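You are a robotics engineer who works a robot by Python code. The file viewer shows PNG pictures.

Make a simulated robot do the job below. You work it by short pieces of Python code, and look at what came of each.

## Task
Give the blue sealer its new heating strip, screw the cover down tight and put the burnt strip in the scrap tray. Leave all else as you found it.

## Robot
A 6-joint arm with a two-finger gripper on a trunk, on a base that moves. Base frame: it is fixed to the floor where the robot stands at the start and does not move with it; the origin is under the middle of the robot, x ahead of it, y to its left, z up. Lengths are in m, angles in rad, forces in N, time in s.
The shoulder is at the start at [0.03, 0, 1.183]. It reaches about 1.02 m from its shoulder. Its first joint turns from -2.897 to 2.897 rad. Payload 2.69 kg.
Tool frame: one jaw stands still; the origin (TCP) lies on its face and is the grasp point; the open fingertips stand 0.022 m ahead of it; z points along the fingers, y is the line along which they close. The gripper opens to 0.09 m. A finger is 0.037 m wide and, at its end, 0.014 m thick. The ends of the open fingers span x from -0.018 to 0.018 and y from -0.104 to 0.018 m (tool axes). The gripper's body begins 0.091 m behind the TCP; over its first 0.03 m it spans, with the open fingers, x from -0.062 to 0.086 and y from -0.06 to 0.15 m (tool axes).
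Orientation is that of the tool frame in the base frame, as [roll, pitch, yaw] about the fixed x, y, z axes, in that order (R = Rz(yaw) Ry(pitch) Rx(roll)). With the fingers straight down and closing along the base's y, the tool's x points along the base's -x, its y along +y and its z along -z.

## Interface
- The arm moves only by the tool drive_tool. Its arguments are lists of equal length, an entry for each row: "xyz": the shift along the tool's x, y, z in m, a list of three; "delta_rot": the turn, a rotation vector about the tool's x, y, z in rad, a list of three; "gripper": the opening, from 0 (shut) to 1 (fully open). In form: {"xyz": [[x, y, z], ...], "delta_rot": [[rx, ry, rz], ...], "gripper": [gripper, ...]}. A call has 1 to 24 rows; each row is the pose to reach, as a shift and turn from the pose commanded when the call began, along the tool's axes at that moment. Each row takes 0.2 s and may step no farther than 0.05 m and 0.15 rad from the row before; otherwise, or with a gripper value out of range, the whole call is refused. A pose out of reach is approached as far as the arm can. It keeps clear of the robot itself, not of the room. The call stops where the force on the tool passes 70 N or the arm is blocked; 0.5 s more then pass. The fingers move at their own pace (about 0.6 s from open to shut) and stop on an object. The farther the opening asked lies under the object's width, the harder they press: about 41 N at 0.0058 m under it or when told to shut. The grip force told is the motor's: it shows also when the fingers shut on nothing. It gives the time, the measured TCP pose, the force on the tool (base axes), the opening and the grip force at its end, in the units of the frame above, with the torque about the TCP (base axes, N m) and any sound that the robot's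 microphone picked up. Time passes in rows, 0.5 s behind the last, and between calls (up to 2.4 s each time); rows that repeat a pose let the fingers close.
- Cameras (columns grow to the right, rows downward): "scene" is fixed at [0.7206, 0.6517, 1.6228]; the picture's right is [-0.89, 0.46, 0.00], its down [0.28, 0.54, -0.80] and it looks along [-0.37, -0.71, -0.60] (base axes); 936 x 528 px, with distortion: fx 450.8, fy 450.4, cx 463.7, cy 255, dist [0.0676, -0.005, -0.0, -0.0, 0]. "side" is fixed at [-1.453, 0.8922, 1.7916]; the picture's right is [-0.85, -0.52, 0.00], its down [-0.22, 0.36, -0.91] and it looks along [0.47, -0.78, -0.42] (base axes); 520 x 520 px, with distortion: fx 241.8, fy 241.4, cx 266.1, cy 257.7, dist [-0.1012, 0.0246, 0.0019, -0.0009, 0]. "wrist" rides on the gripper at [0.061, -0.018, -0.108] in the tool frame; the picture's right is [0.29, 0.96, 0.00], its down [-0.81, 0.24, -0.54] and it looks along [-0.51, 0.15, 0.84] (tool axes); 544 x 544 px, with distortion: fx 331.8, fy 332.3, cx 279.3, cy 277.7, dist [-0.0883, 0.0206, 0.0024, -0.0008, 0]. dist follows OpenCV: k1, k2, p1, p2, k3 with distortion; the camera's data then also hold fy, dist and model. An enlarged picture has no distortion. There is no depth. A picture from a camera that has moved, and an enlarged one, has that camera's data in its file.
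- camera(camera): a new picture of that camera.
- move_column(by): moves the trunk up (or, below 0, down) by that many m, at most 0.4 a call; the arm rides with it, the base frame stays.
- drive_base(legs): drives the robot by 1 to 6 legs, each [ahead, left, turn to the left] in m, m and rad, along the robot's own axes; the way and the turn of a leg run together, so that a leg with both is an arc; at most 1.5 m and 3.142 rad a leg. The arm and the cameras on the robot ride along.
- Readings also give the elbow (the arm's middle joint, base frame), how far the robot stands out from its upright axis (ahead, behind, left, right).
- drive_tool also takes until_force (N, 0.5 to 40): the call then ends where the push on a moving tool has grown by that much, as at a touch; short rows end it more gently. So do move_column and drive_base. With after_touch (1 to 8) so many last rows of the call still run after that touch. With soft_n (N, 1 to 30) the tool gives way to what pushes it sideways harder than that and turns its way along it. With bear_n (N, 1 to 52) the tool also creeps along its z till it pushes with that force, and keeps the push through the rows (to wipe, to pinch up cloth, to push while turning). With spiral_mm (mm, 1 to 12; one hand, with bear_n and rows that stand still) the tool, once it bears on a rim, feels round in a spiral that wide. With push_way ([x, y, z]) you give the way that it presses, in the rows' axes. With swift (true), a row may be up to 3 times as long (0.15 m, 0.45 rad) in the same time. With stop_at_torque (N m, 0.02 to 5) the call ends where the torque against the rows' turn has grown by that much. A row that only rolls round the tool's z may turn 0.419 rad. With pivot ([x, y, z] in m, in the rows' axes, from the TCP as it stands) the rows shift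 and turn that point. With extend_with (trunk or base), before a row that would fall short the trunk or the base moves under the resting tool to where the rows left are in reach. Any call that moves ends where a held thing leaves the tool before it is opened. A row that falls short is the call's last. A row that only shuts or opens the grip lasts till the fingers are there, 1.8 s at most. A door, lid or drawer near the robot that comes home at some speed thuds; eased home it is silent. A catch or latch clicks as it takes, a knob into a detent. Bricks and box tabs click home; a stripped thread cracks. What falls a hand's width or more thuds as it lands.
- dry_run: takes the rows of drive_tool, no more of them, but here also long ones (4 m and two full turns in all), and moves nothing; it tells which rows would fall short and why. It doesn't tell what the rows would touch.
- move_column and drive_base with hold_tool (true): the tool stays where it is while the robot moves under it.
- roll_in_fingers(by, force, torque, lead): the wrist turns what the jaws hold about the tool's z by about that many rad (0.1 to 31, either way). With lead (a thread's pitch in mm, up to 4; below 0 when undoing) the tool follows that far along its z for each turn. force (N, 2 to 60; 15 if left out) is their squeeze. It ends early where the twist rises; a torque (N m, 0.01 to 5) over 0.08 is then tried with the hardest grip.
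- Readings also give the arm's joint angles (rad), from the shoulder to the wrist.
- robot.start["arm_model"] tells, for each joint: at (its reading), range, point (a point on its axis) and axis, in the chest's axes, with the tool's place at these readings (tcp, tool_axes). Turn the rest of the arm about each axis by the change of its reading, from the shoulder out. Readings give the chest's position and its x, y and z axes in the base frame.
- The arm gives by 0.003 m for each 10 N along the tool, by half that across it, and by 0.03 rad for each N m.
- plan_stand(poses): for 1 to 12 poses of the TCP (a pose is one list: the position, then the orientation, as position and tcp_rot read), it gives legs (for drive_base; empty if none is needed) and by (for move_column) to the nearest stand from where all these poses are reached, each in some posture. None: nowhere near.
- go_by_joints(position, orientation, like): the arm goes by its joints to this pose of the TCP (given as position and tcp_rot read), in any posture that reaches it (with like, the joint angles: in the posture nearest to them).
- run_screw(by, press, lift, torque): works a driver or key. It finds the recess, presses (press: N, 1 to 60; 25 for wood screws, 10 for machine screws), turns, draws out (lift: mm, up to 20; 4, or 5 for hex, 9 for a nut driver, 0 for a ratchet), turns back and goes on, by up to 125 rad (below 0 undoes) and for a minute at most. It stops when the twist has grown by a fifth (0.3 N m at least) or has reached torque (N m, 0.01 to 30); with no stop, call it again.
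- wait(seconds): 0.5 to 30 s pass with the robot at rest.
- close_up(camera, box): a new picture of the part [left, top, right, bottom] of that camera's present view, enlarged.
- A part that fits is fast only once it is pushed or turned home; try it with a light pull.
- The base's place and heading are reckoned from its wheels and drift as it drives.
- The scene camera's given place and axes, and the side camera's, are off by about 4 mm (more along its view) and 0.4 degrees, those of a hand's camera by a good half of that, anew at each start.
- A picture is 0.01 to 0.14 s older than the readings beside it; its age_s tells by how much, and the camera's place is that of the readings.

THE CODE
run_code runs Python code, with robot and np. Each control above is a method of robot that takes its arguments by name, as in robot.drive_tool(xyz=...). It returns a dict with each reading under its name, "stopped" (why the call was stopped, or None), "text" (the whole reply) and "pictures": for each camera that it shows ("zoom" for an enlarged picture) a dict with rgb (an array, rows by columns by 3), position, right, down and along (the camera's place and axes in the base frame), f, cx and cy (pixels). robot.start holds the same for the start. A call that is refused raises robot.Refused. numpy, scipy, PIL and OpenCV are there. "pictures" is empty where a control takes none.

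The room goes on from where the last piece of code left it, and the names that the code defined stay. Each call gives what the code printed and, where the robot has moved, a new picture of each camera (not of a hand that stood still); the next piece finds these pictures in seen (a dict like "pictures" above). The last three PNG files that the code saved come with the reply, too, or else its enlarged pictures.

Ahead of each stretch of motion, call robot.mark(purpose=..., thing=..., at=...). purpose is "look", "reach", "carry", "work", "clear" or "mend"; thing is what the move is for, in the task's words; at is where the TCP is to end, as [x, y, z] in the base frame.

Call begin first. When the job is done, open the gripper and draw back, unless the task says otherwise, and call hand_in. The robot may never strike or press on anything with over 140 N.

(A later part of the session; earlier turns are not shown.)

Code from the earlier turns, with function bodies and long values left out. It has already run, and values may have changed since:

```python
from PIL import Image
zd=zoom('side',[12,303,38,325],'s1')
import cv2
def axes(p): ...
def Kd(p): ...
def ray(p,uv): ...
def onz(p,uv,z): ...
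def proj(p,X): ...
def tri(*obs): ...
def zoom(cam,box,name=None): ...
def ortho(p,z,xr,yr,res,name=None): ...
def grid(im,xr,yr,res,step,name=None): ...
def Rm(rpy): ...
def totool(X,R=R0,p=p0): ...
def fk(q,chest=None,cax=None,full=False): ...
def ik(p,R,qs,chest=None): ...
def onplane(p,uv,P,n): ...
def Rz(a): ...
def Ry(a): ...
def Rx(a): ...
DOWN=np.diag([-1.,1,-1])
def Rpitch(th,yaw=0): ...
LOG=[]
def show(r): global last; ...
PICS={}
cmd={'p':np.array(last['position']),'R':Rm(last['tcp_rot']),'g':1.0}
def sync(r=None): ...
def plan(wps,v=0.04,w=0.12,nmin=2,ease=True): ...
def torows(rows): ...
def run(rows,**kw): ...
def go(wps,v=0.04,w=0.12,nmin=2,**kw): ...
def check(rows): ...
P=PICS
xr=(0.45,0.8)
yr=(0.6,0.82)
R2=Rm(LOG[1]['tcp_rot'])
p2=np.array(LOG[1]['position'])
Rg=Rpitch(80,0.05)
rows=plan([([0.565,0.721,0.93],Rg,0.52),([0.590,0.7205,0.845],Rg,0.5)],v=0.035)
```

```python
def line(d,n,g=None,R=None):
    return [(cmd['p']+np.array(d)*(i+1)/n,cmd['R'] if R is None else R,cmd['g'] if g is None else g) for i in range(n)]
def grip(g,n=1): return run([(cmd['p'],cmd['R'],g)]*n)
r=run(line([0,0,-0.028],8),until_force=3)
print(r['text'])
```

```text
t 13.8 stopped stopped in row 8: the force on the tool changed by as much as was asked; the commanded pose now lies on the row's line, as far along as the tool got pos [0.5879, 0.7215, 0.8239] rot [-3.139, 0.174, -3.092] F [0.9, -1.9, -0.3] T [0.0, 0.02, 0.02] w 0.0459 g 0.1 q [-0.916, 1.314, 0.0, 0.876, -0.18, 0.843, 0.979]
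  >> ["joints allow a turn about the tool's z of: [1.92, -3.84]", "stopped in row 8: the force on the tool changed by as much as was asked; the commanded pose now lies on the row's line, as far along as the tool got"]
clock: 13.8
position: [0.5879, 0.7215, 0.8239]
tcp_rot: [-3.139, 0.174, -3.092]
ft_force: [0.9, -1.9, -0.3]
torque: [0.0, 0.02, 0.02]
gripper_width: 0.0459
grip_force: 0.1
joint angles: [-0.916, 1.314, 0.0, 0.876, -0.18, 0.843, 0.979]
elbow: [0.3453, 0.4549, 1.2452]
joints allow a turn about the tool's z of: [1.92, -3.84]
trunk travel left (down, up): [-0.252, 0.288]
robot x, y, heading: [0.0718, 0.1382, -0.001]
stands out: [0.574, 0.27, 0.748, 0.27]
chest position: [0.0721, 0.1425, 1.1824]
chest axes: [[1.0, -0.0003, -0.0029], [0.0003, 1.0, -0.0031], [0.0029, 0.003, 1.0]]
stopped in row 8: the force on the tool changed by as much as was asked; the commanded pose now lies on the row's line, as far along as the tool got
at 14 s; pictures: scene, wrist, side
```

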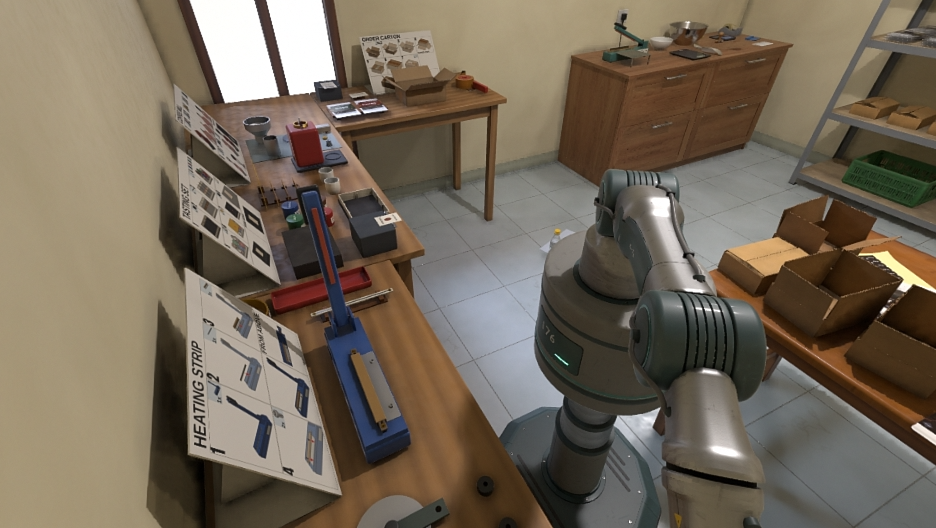

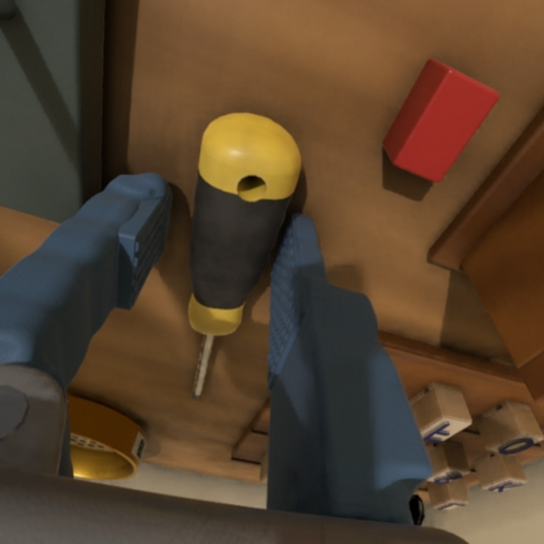

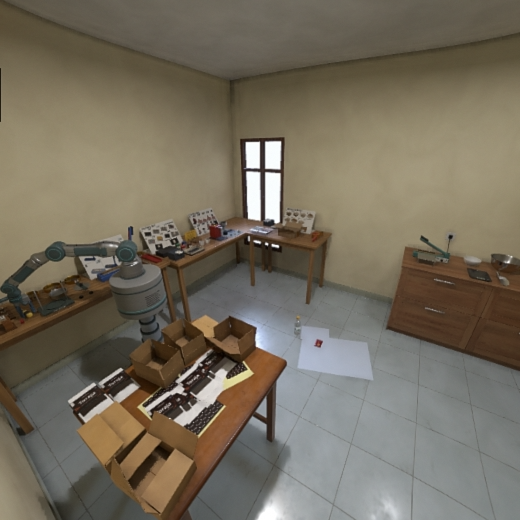

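```python
TZ=0.80
P['w5']=seen['wrist']
print('edge',[onz(P['w2'],uv,TZ) for uv in[(152,0),(350,68),(520,138)]],onz(P['w3'],(530,12),TZ))
r=run([(cmd['p']+[0,0,0.0025],cmd['R'],0.42),(cmd['p']+[0,0,0.0025],cmd['R'],0.0),(cmd['p']+[0,0,0.0025],cmd['R'],0.0)])
xr=(0.38,0.8);yr=(-0.05,0.6)
grid(ortho(P['w2'],TZ,xr,yr,0.0007),xr,yr,0.0007,0.02,'s1');
xr=(0.45,0.8);yr=(0.6,0.82)
grid(ortho(P['w4'],0.814,xr,yr,0.0004),xr,yr,0.0004,0.02,'s2');
```

```text
edge [array([0.433, 0.079, 0.8  ]), array([0.4339, 0.2644, 0.8   ]), array([0.4349, 0.4612, 0.8   ])] [0.4349 0.8614 0.8   ]
t 14.6 stopped None pos [0.5881, 0.723, 0.8263] rot [-3.138, 0.169, -3.093] F [0.1, -0.6, 0.0] T [0.02, 0.03, -0.02] w 0.0329 g 40.9 q [-0.915, 1.312, 0.0, 0.874, -0.175, 0.852, 0.976]
  >> ['mean force: [-0.03, 0.56, -0.08]', "joints allow a turn about the tool's z of: [1.92, -3.84]"]
  err mm [ 0.2  1.5 -0.1] mrad [-1.2295  4.9456 -1.1707]
at 15 s; pictures: scene, wrist, side, s1.png, s2.png
```

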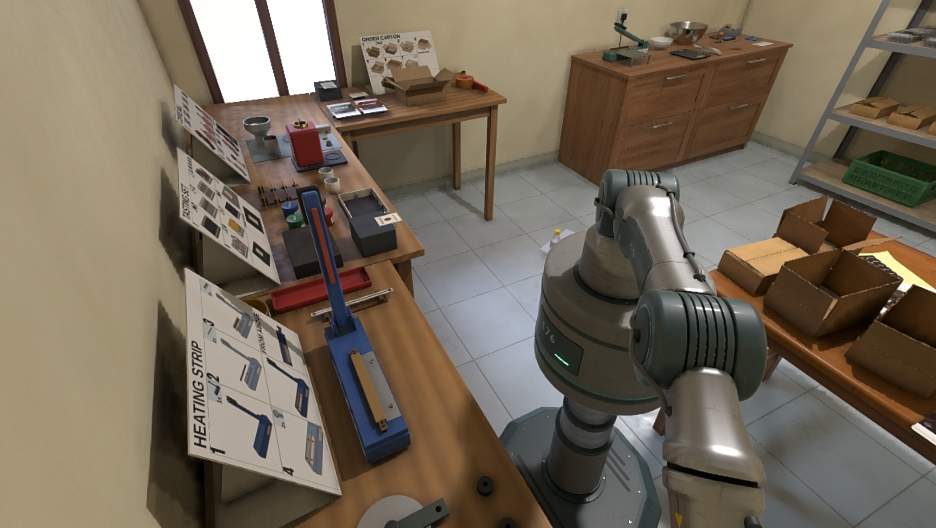

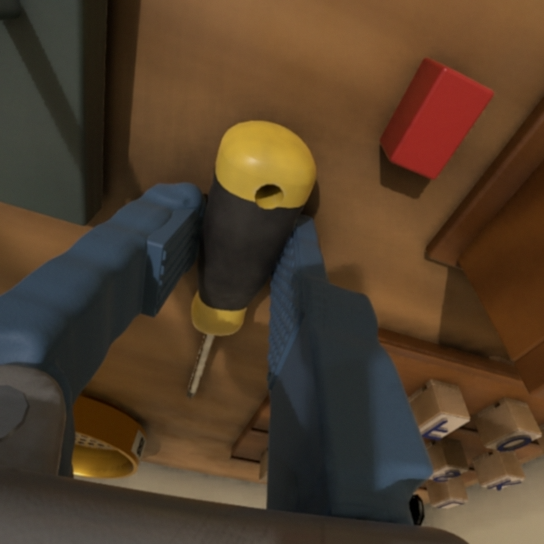

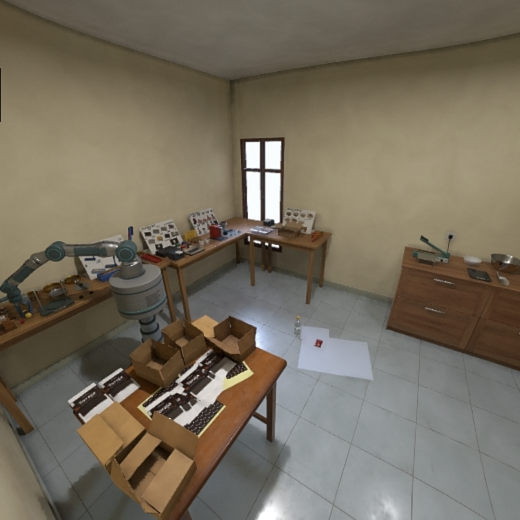

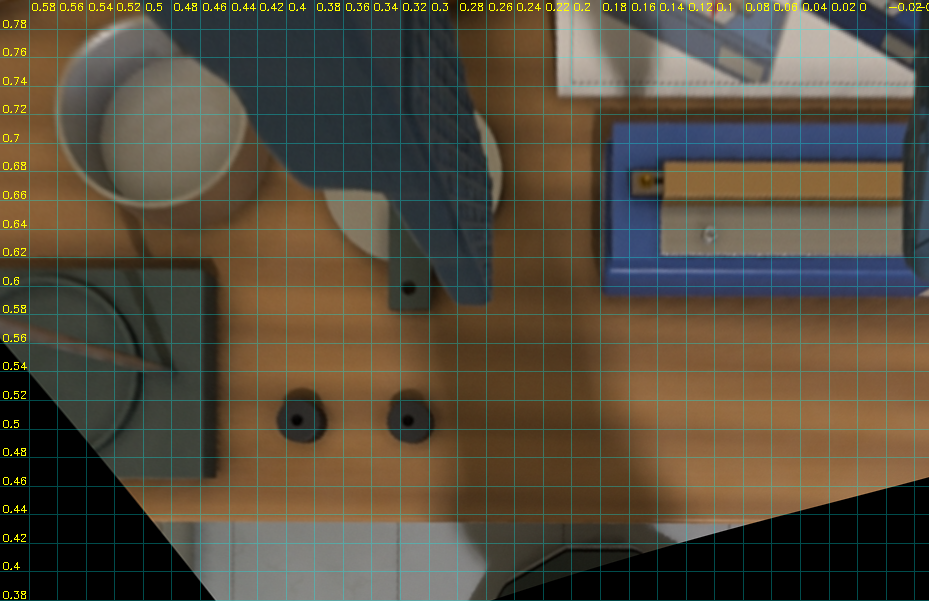

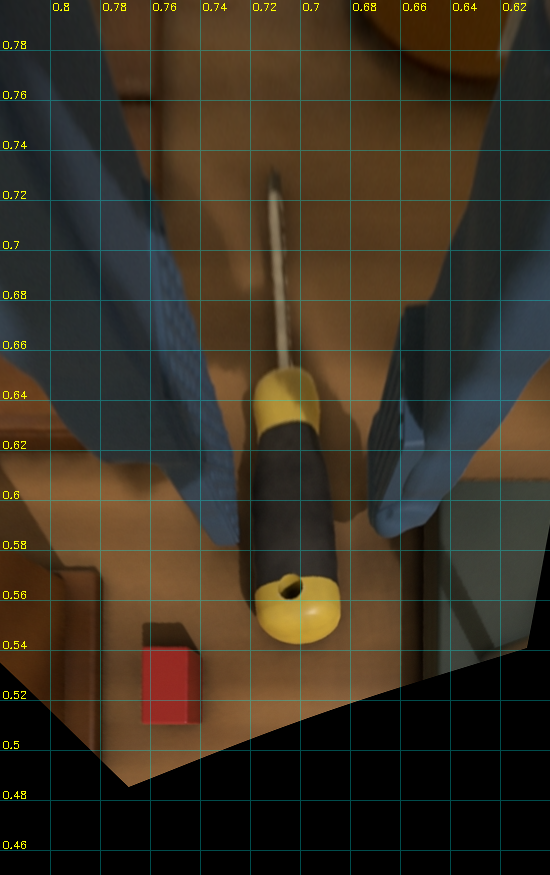

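```python
P['w6']=seen['wrist'];GRIP0=(cmd['p'].copy(),cmd['R'].copy())
pg=cmd['p'].copy()
robot.mark(purpose='carry',thing='screwdriver',at=(pg+[-0.136,-0.005,0]).tolist())
r=go([(pg+[-0.004,0,0.022],None,None),(pg+[-0.06,-0.003,0.03],None,None),(pg+[-0.13,-0.005,0.016],None,None),(pg+[-0.136,-0.005,0.003],None,None)],v=0.022)
```

```text
t 16.9 stopped None pos [0.452, 0.7159, 0.83] rot [-3.139, 0.173, -3.093] F [-0.5, 0.4, -0.4] T [0.0, 0.04, -0.02] w 0.0325 g 41.1 q [-1.075, 1.108, 0.0, 1.335, -0.255, 0.623, 1.229]
  >> ["joints allow a turn about the tool's z of: [1.745, -4.189]"]
  err mm [ 0.1 -0.6  0.6] mrad [-0.0491  0.9988 -1.    ]
at 17 s; pictures: scene, wrist, side
```

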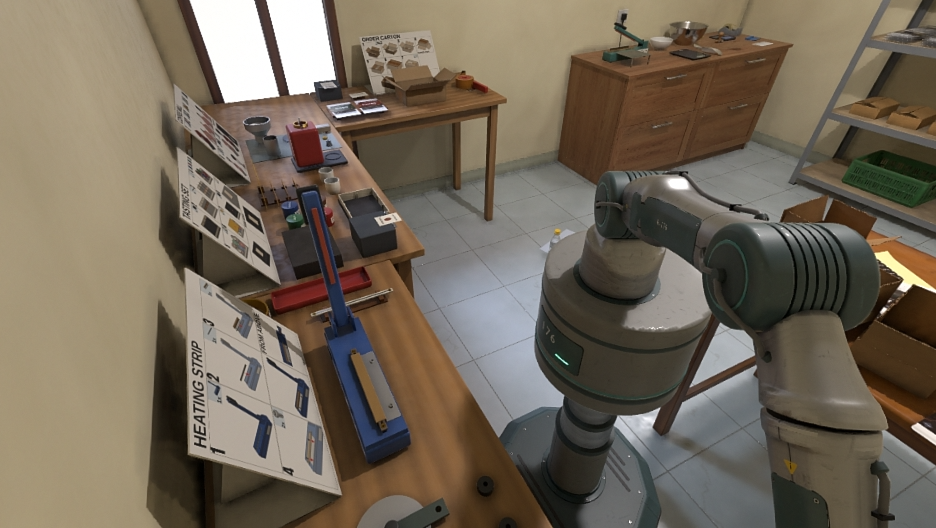

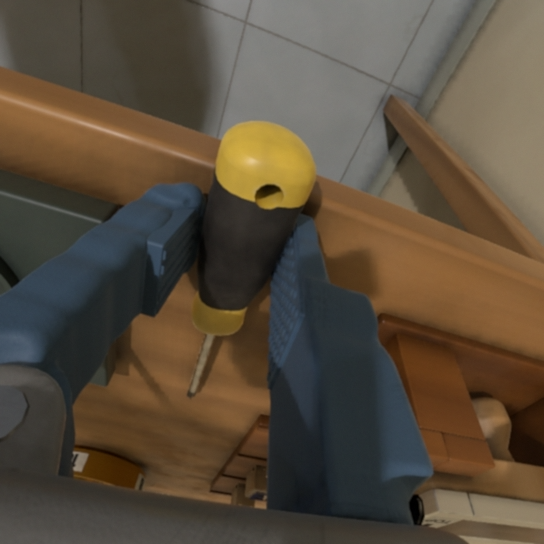

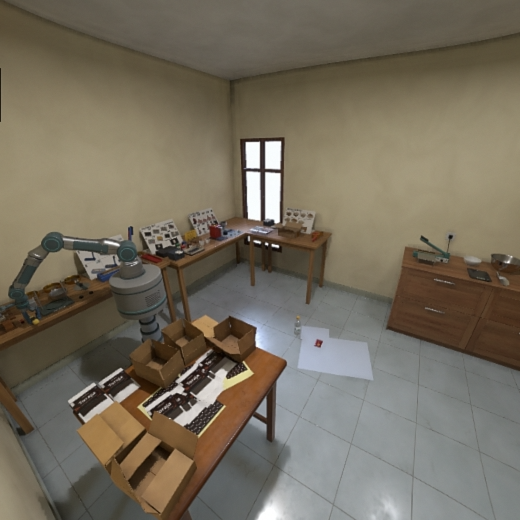

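```python
r=run(line([0,0,-0.0045],2),until_force=3)
r=run([(cmd['p'],cmd['R'],0.42),(cmd['p']+[0,0.002,0.001],cmd['R'],0.5),(cmd['p']+[0,0.005,0.003],cmd['R'],0.56)])
P['sd7']=zoom('side',[10,295,65,345],'s1')
```

```text
t 17.7 stopped None pos [0.4528, 0.7172, 0.8265] rot [-3.138, 0.168, -3.093] F [0.3, 0.3, -1.1] T [0.02, 0.07, -0.02] w 0.0325 g 41.0 q [-1.075, 1.117, 0.0, 1.328, -0.255, 0.623, 1.227]
  >> ["joints allow a turn about the tool's z of: [1.745, -4.189]"]
  err mm [0.9 0.7 1.6] mrad [-1.2787  5.9444 -1.1702]
t 19.0 stopped None pos [0.4518, 0.7211, 0.8291] rot [3.142, 0.17, -3.094] F [0.2, -0.1, 0.4] T [-0.01, 0.05, -0.01] w 0.0504 g 0.2 q [-1.079, 1.117, 0.0, 1.318, -0.251, 0.628, 1.227]
  >> ["joints allow a turn about the tool's z of: [1.745, -4.189]"]
  err mm [-0.1 -0.4  1.2] mrad [ 1.9562  4.0999 -1.626 ]
at 19 s; pictures: scene, wrist, side, s1.png
```

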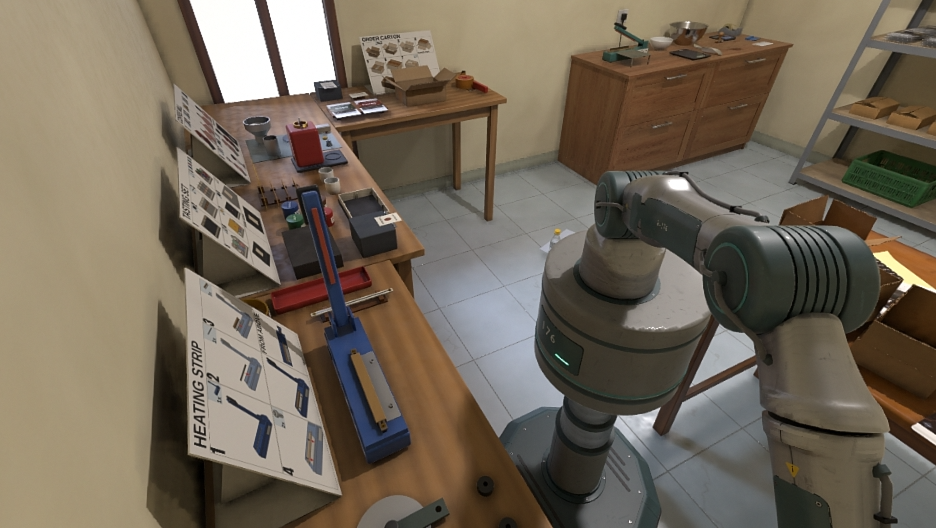

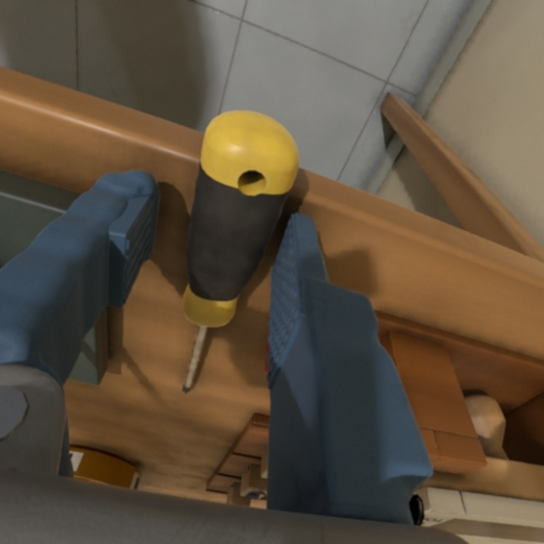

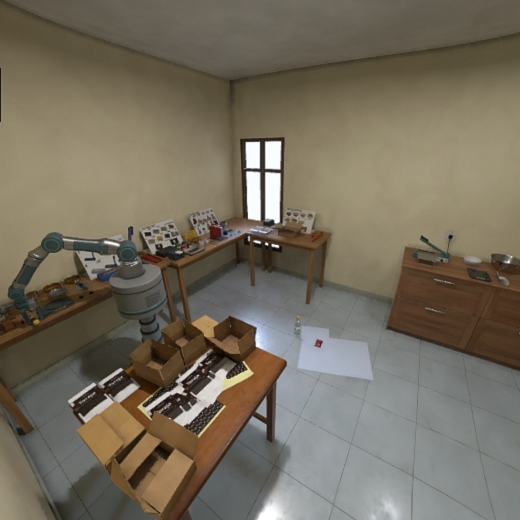

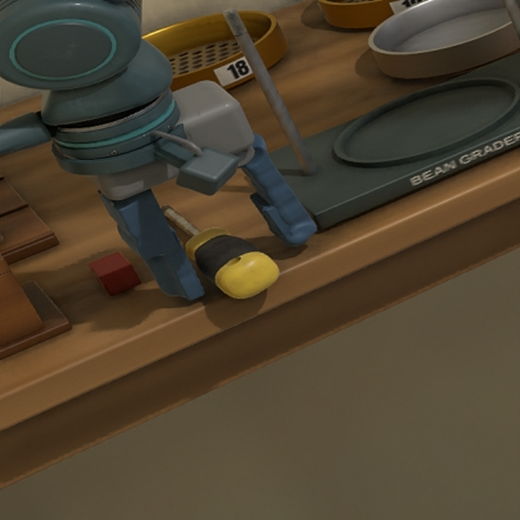

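```python
P['w7']=seen['wrist']
def lplane(p,a,b):
    o,v1=ray(p,a);_,v2=ray(p,b);n=np.cross(v1,v2);return o,n/np.linalg.norm(n)
_,n1=lplane(P['w2d'],(362,335),(543,158));_,n2=lplane(P['w3b'],(279,408),(326,0))
d=np.cross(n1,n2);d/=np.linalg.norm(d);print('dir',d*np.sign(d[0]))
P['w7a']=zoom('wrist',[160,315,240,395],'s1')
P['w7b']=zoom('wrist',[130,105,360,335],'s2')
xr=(0.38,0.64);yr=(0.62,0.8)
grid(ortho(P['w7'],0.813,xr,yr,0.0003),xr,yr,0.0003,0.02,'s3');
```

```text
dir [ 0.9975  0.0646 -0.0297]
at 19 s; pictures: s1.png, s2.png, s3.png
```

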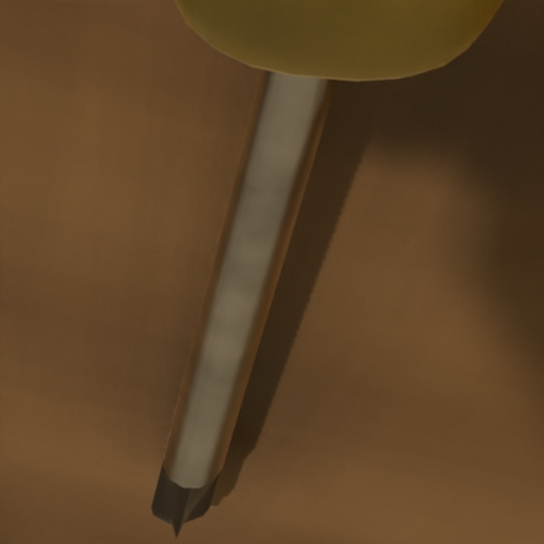

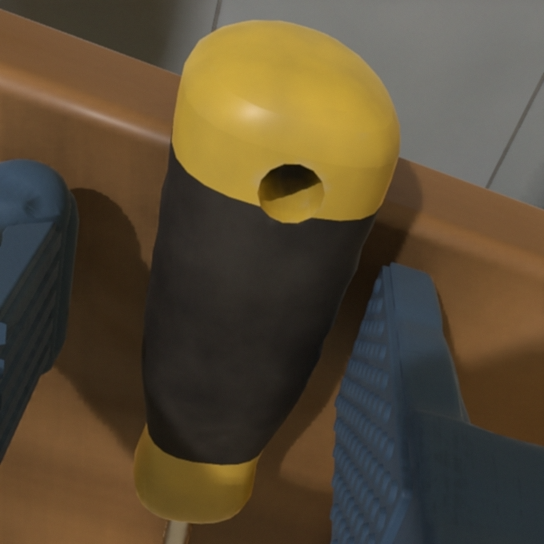

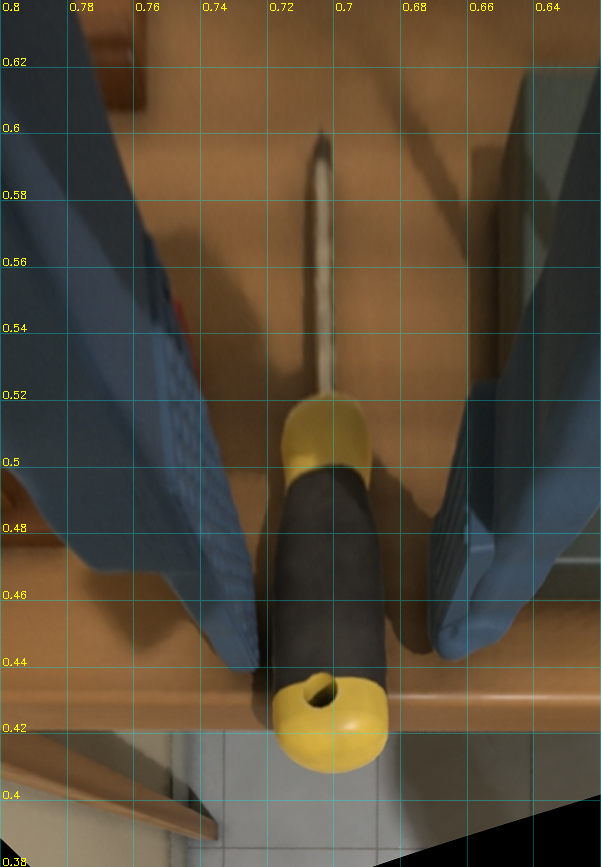

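```python
robot.mark(purpose='reach',thing='screwdriver',at=[0.441,0.720,0.817])
RH=Rpitch(2.3,0.011)
rows=plan([([0.448,0.7225,0.834],Rpitch(60,0.03),0.54),([0.445,0.7228,0.835],Rpitch(40,0.02),0.52),([0.443,0.7228,0.832],Rpitch(20,0.011),0.5),([0.441,0.722,0.824],RH,0.48)],v=0.02,w=0.11)
check(rows)
r=run(rows)
P['sd8']=zoom('side',[10,295,65,350],'s1')
```

```text
0 [0.4513 0.7217 0.8292] [-1.0914  1.1119  0.      1.3531 -0.3564  0.5937  1.333 ] True 0.0
3 [0.4479 0.7225 0.8341] [-1.195   1.1025  0.      1.4673 -1.013   0.5895  2.0339] True 0.0
6 [0.4451 0.7228 0.835 ] [-1.2883  1.1701  0.      1.4927 -1.4269  0.8123  2.4906] True 0.0
9 [0.4433 0.7228 0.8327] [-1.3566  1.3008  0.      1.43   -1.6062  1.1105  2.6919] True 0.0
12 [0.4414 0.7222 0.8257] [-1.3904  1.4812  0.      1.2814 -1.7149  1.4144  2.765 ] True 0.0
13 [0.441 0.722 0.824] [-1.3924  1.5159  0.      1.247  -1.7325  1.4637  2.7676] True 0.0
every row is in reach
t 23.0 stopped None pos [0.4423, 0.7217, 0.824] rot [-3.128, 1.529, -3.12] F [-0.1, 0.1, -0.4] T [0.01, -0.01, 0.0] w 0.0445 g 0.0 q [-1.393, 1.511, 0.0, 1.237, -1.728, 1.461, 2.756]
  >> ["joints allow a turn about the tool's z of: [0.175, -5.76]"]
  err mm [ 1.3 -0.3  0. ] mrad [-0.5836  1.6444 -2.9886]
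at 23 s; pictures: scene, wrist, side, s1.png
```

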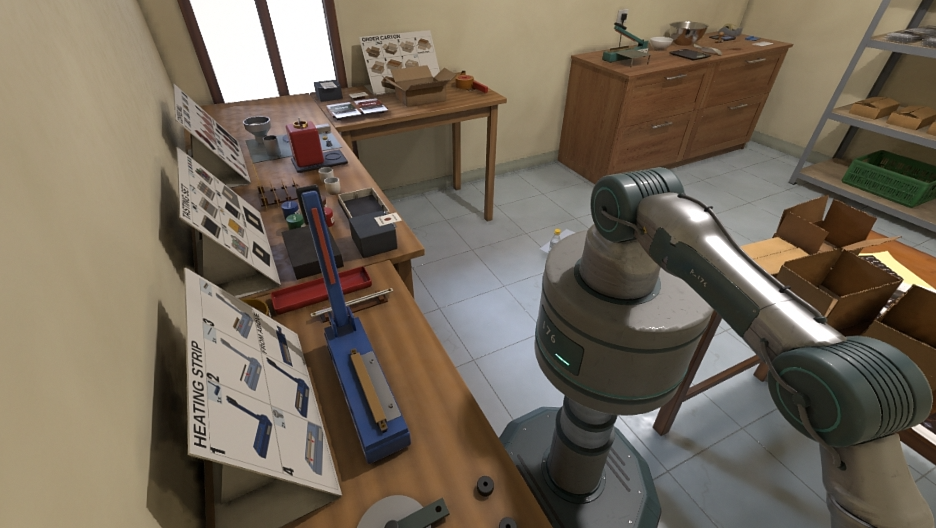

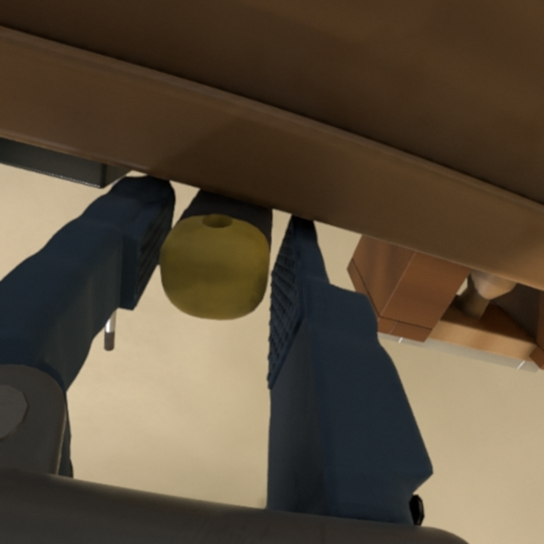

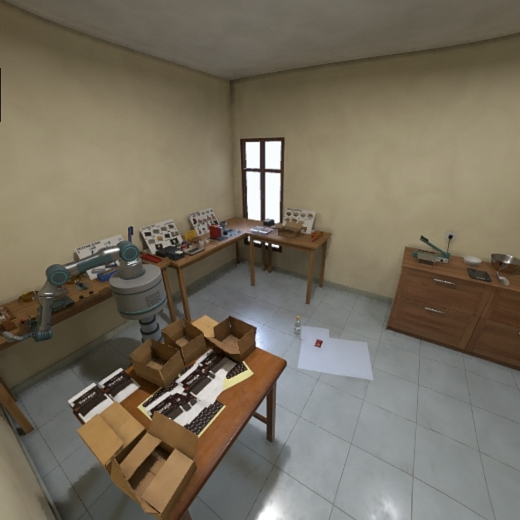

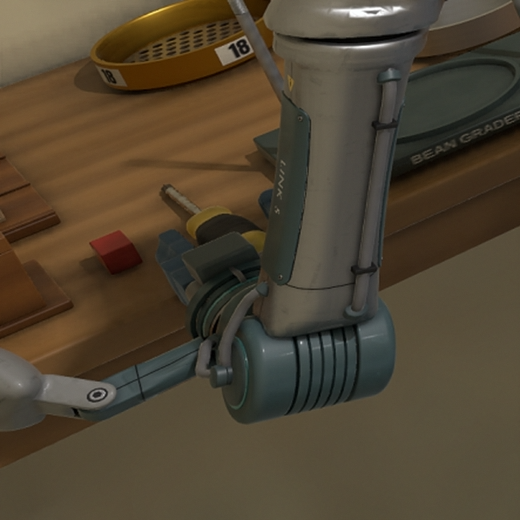

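```python
P['w8']=seen['wrist']
P['w8a']=zoom('wrist',[130,160,310,340])
im=np.clip(P['w8a']['rgb'].astype(float)*1.8,0,255).astype('u1');Image.fromarray(im).save('s1.png')
for x in (0.424,0.427,0.43):
    print(x,'bottom hole',onplane(P['w8'],(217,221),[x,0,0],np.array([1.,0,0])),'top hole',onplane(P['w7b'],(292,193),[x,0,0],np.array([1.,0,0])))
print('edge',onplane(P['w8'],(235,197),[0.434,0,0],np.array([1.,0,0])))
# rectify the butt on the plane x=0.418
def rect(p,O,U,V,nu,nv,res,gain=1):
    a,b=np.meshgrid((np.arange(nu)-nu/2)*res,(np.arange(nv)-nv/2)*res)
    X=np.array(O)+a.reshape(-1,1)*np.array(U)+b.reshape(-1,1)*np.array(V)
    c=(X-np.array(p['position']))@axes(p);K,d=Kd(p)
    x=c[:,0]/c[:,2];y=c[:,1]/c[:,2];r2=x*x+y*y;k=1+d[0]*r2+d[1]*r2**2+d[4]*r2**3
    u=K[0,0]*(x*k+2*d[2]*x*y+d[3]*(r2+2*x*x))+K[0,2];v=K[1,1]*(y*k+d[2]*(r2+2*y*y)+2*d[3]*x*y)+K[1,2]
    im=cv2.remap(p['rgb'],u.reshape(a.shape).astype('f4'),v.reshape(a.shape).astype('f4'),cv2.INTER_CUBIC)
    return np.clip(im.astype(float)*gain,0,255).astype('u1')
im=rect(P['w8a'],[0.42,0.70,0.815],[0,-1,0],[0,0,-1],600,600,0.0001,1.8)
for k in range(0,600,50):
    cv2.line(im,(k,0),(k,600),(0,160,160),1);cv2.line(im,(0,k),(600,k),(0,160,160),1)
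Image.fromarray(im).save('s2.png')
```

```text
0.424 bottom hole [0.424  0.6975 0.8073] top hole [0.424  0.7037 0.8305]
0.427 bottom hole [0.427  0.6973 0.8085] top hole [0.427  0.7039 0.8245]
0.43 bottom hole [0.43   0.6971 0.8097] top hole [0.43   0.7041 0.8186]
edge [0.434  0.7007 0.802 ]
at 23 s; pictures: s1.png, s2.png
```

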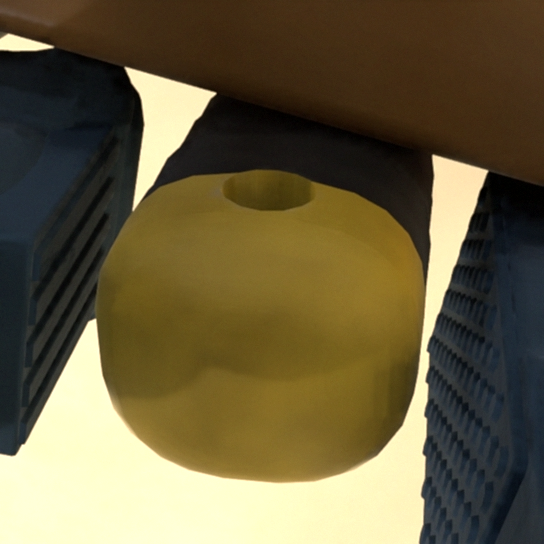

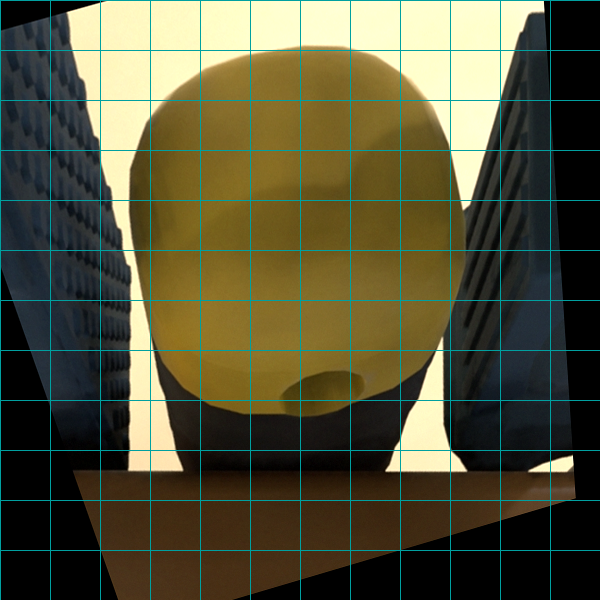

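```python
im=cv2.resize(np.clip(P['w2d']['rgb'][120:410,270:544].astype(float)*1.8,0,255).astype('u1'),None,fx=3,fy=3,interpolation=cv2.INTER_CUBIC)
for a,b in [((347,322),(543,140)),((377,347),(543,200))]:
    for t in np.linspace(0,1,6):
        u=(np.array(a)*(1-t)+np.array(b)*t-[270,120])*3+1
        cv2.circle(im,(int(u[0]),int(u[1])),2,(0,255,255),-1)
Image.fromarray(im).save('s1.png')
for v in(166,170,174):
    _,n1=lplane(P['w2d'],(362,334.5),(543,v));d=np.cross(n1,n2);d/=np.linalg.norm(d);print('dir',d*np.sign(d[0]))
```

```text
dir [ 0.9968  0.0621 -0.0498]
dir [ 0.9964  0.0609 -0.0596]
dir [ 0.9958  0.0596 -0.0695]
at 23 s; pictures: s1.png
```

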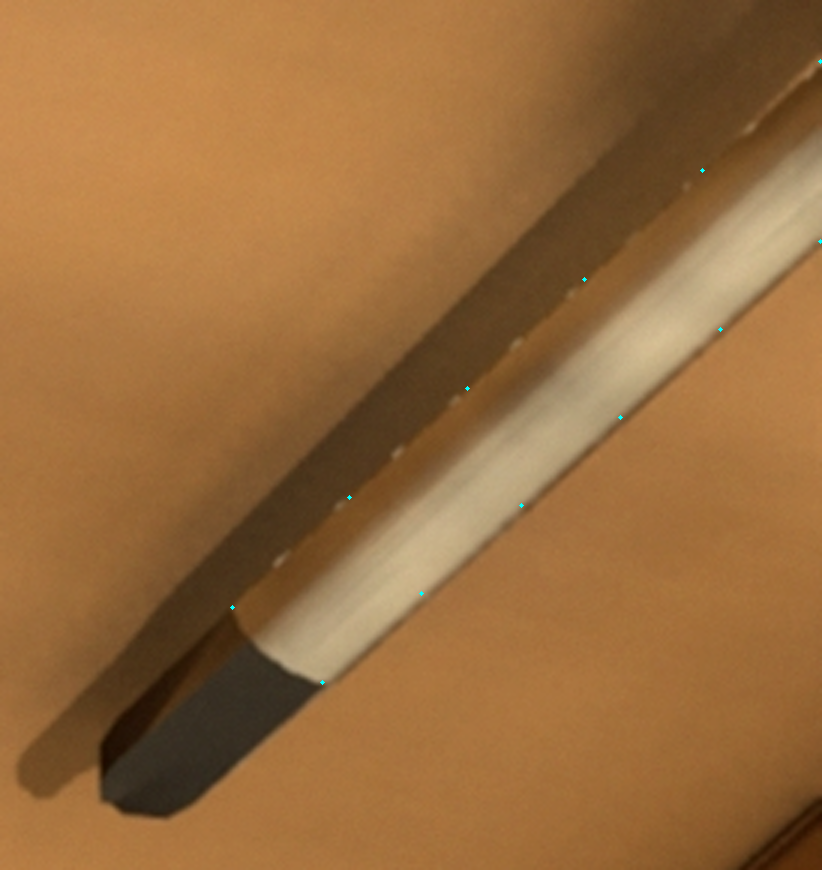

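```python
RH=Rpitch(3.4,0.012)
r=go([([0.440,0.7195,0.8198],RH,None)],nmin=2,until_force=3)
r=run([(cmd['p'],cmd['R'],0.0)]*2)
P['w9']=robot.camera(camera='wrist')['pictures']['wrist']
P['w9a']=zoom('wrist',[130,160,310,340])
Image.fromarray(np.clip(P['w9a']['rgb'].astype(float)*1.8,0,255).astype('u1')).save('s1.png')
P['sd9']=zoom('side',[10,295,65,350],'s2')
```

```text
t 23.9 stopped None pos [0.4416, 0.7195, 0.8217] rot [3.096, 1.508, 3.107] F [0.7, 0.7, 0.3] T [0.01, -0.01, 0.02] w 0.0445 g 0.0 q [-1.395, 1.506, 0.0, 1.251, -1.721, 1.443, 2.768]
  >> ["joints allow a turn about the tool's z of: [0.175, -5.76]"]
  err mm [1.6 0.  1.9] mrad [ 2.8212  3.4226 -1.0849]
t 24.9 stopped None pos [0.4413, 0.7194, 0.8199] rot [3.132, 1.505, 3.139] F [-0.7, 0.8, -0.9] T [0.01, 0.01, -0.05] w 0.0324 g 41.2 q [-1.395, 1.504, 0.0, 1.251, -1.719, 1.44, 2.763]
  >> ['mean force: [-0.27, -0.18, 0.0]', "joints allow a turn about the tool's z of: [0.175, -5.76]"]
  err mm [ 1.3 -0.1  0.1] mrad [ 0.5694  6.4578 -5.0187]
at 25 s; pictures: scene, wrist, side, s1.png, s2.png
```

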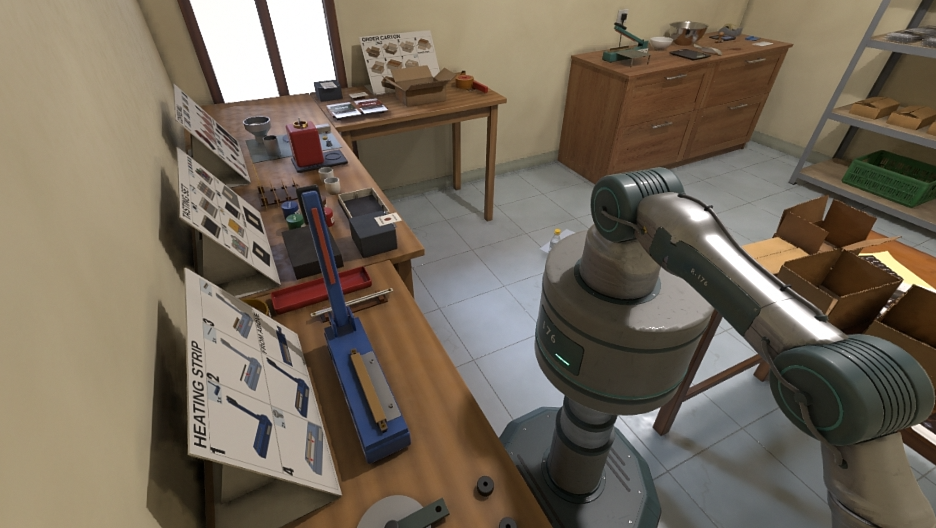

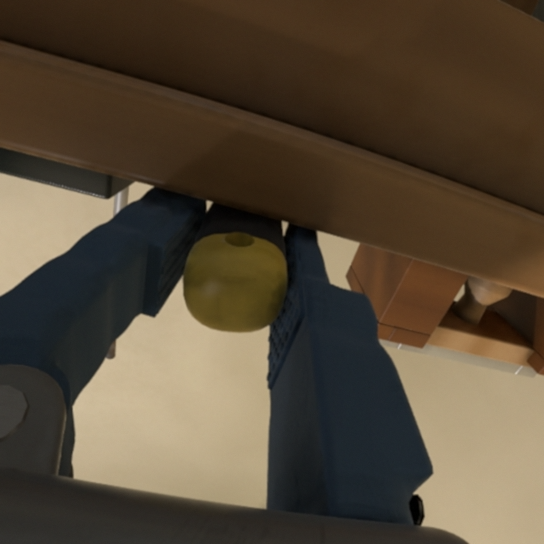

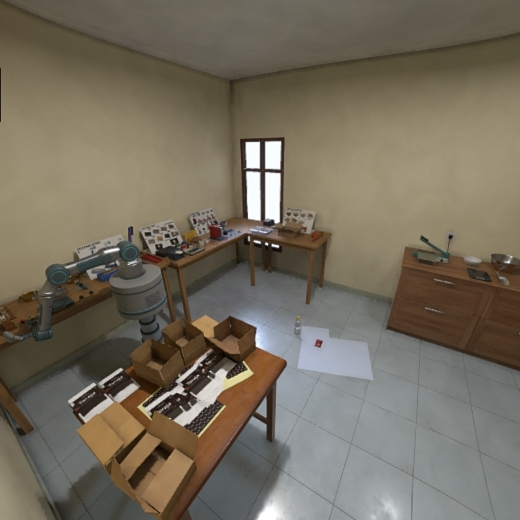

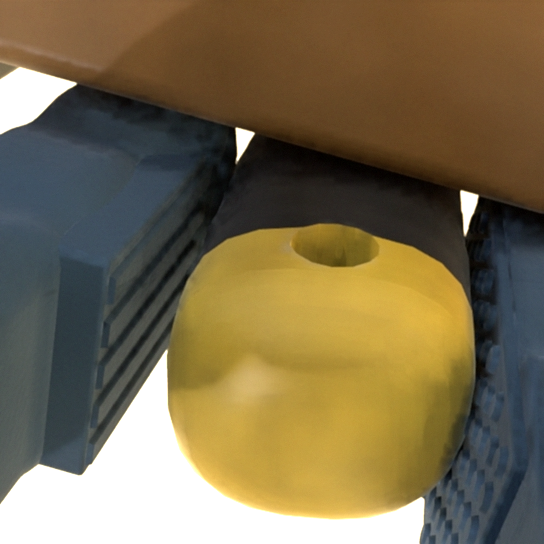

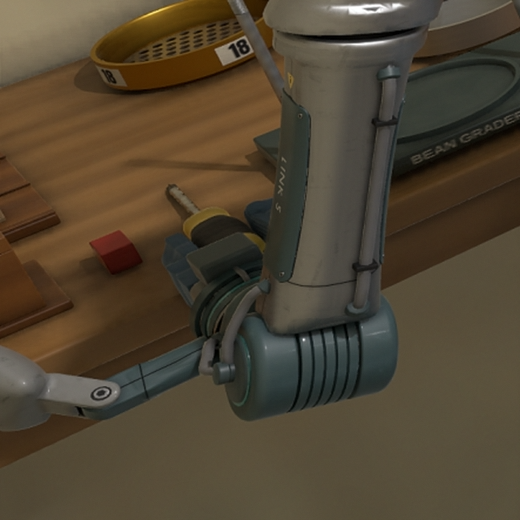

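```python
EDGE=(cmd['p'].copy(),cmd['R'].copy())
robot.mark(purpose='carry',thing='screwdriver',at=[0.606,0.137,1.065])
rows=plan([([0.425,0.72,0.865],Rpitch(5),None),([0.37,0.70,0.98],Rpitch(35),None),([0.38,0.56,1.07],Rpitch(65),None),([0.47,0.33,1.095],Rpitch(85),None),([0.59,0.16,1.085],DOWN,None),([0.606,0.137,1.065],DOWN,None)],v=0.046,w=0.135)
print(len(rows));check(rows)
tips=np.array([p+R@[0,-0.016,0.178] for p,R,g in rows]);print(tips)
r=run(rows)
```

```text
21
0 [0.4332 0.7199 0.8414] [-1.4043  1.4492  0.      1.3202 -1.7063  1.441   2.7719] True 0.0
3 [0.3828 0.7116 0.9408] [-1.4562  1.0376  0.      1.6493 -1.4814  1.1532  2.6438] True 0.0
6 [0.3717 0.6632 1.021 ] [-1.365   0.6653  0.      1.8663 -1.1537  0.831   2.2793] True 0.0
9 [0.3828 0.5416 1.0736] [-1.1249  0.3279  0.      2.1174 -0.6613  0.6197  1.6556] True 0.0
12 [0.4275 0.4152 1.0909] [-0.7719  0.1685  0.      2.2436 -0.2737  0.5901  0.9891] True 0.0
15 [0.4903 0.2953 1.0947] [-0.3798  0.1867  0.      2.1873 -0.0404  0.7027  0.4097] True 0.0
18 [0.5707 0.1864 1.0885] [-0.0861  0.3306  0.      1.9934 -0.0018  0.8029  0.0873] True 0.0
20 [0.606 0.137 1.065] [ 0.0178  0.4397  0.      1.8938 -0.      0.8082 -0.0179] True 0.0
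every row is in reach
[[0.6109 0.7051 0.8286]
 [0.5942 0.7037 0.8546]
 [0.5712 0.7009 0.8633]
 [0.5459 0.6956 0.8695]
 [0.5239 0.6883 0.875 ]
 [0.5089 0.6766 0.8817]
 [0.4945 0.6472 0.8922]
 [0.4802 0.609  0.902 ]
 [0.4651 0.5678 0.9082]
 [0.4532 0.5256 0.9101]
 [0.4534 0.4825 0.9131]
 [0.4583 0.4405 0.9155]
 [0.4659 0.3992 0.9171]
 [0.475  0.3587 0.918 ]
 [0.4845 0.3184 0.9178]
 [0.5028 0.2793 0.9172]
 [0.5252 0.2421 0.9159]
 [0.5492 0.2061 0.9138]
 [0.5733 0.1704 0.9105]
 [0.5963 0.1349 0.902 ]
 [0.606  0.121  0.887 ]]
t 30.3 stopped None pos [0.6097, 0.1366, 1.0643] rot [-3.141, 0.001, -3.139] F [-0.8, -0.2, -1.0] T [0.02, -0.01, -0.03] w 0.0322 g 40.6 q [0.003, 0.436, 0.0, 1.895, 0.0, 0.806, -0.005]
  >> ["joints allow a turn about the tool's z of: [2.967, -2.967]"]
  err mm [ 3.7 -0.4 -0.7] mrad [-0.5914 -1.0008  2.5924]
at 30 s; pictures: scene, wrist, side
```

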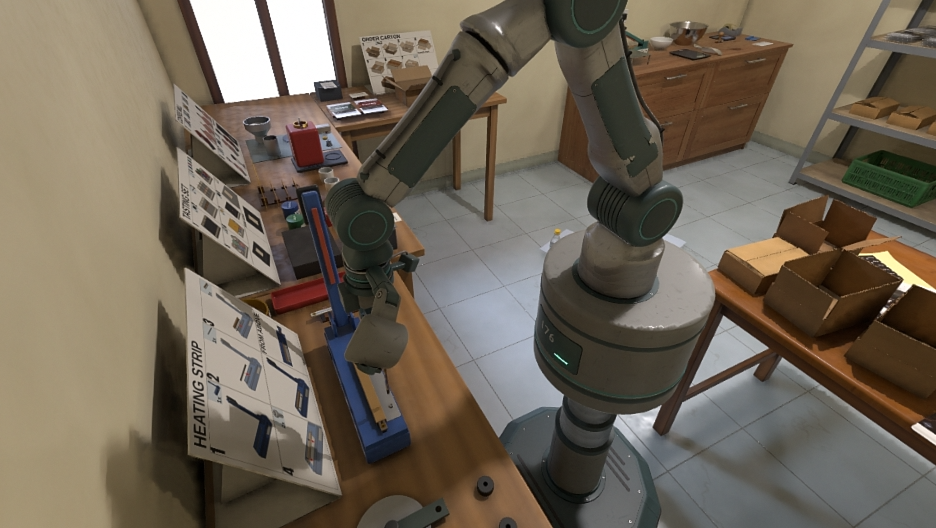

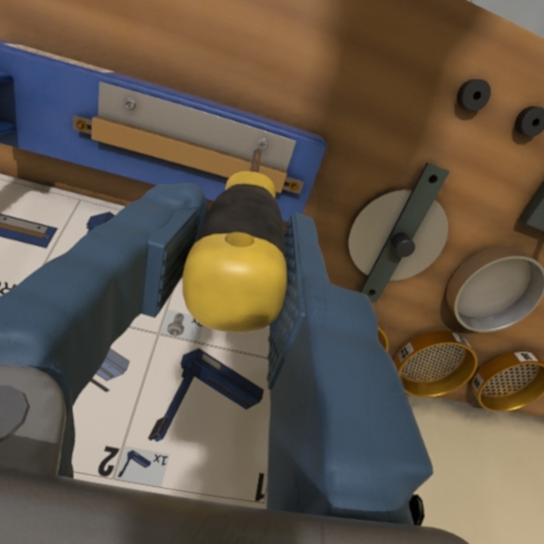

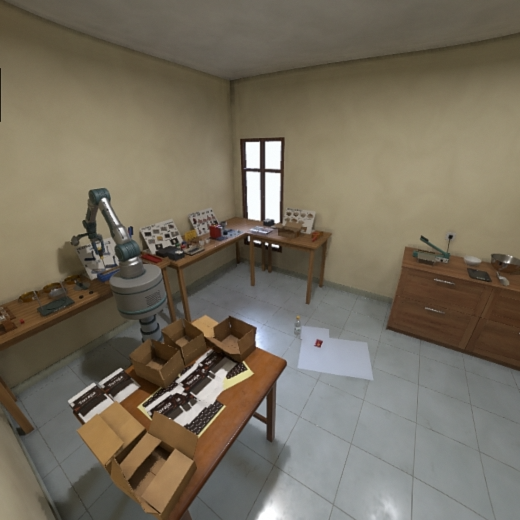

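```python
P['w10']=seen['wrist'];L10=last
print(totool(seen['wrist']['position'],Rm(last['tcp_rot']),np.array(last['position'])))
P['w10a']=zoom('wrist',[230,125,290,185],'s1')
P['sc10']=zoom('scene',[365,365,415,415],'s2')
P['sd10']=zoom('side',[88,250,120,282],'s3')
P['w10b']=zoom('wrist',[65,70,145,150])
P['w10c']=zoom('wrist',[245,125,335,215])
P['w10d']=zoom('wrist',[410,65,544,200])
```

```text
[ 0.0596 -0.0173 -0.1089]
at 30 s; pictures: s1.png, s2.png, s3.png
```

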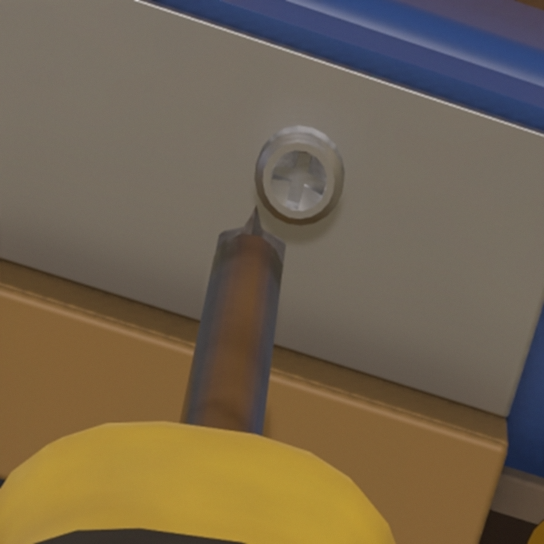

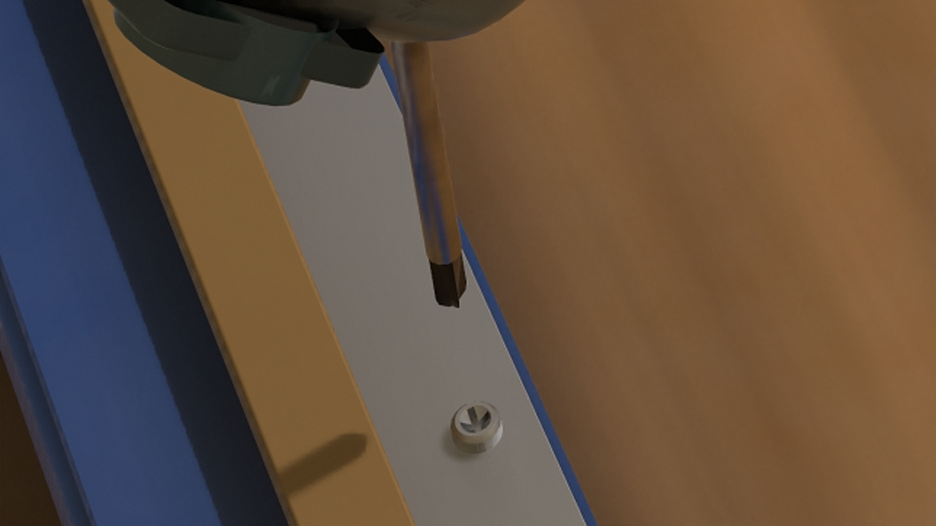

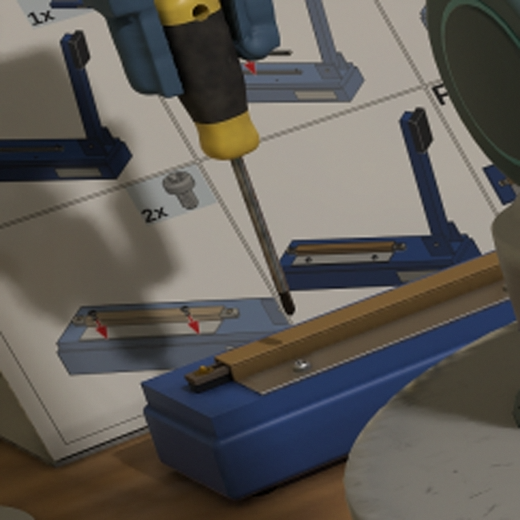

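```python
for n,k in zip(('s1','s2','s3'),('w10b','w10c','w10d')): Image.fromarray(P[k]['rgb']).save(n+'.png')
```

```text
at 30 s; pictures: s1.png, s2.png, s3.png
```

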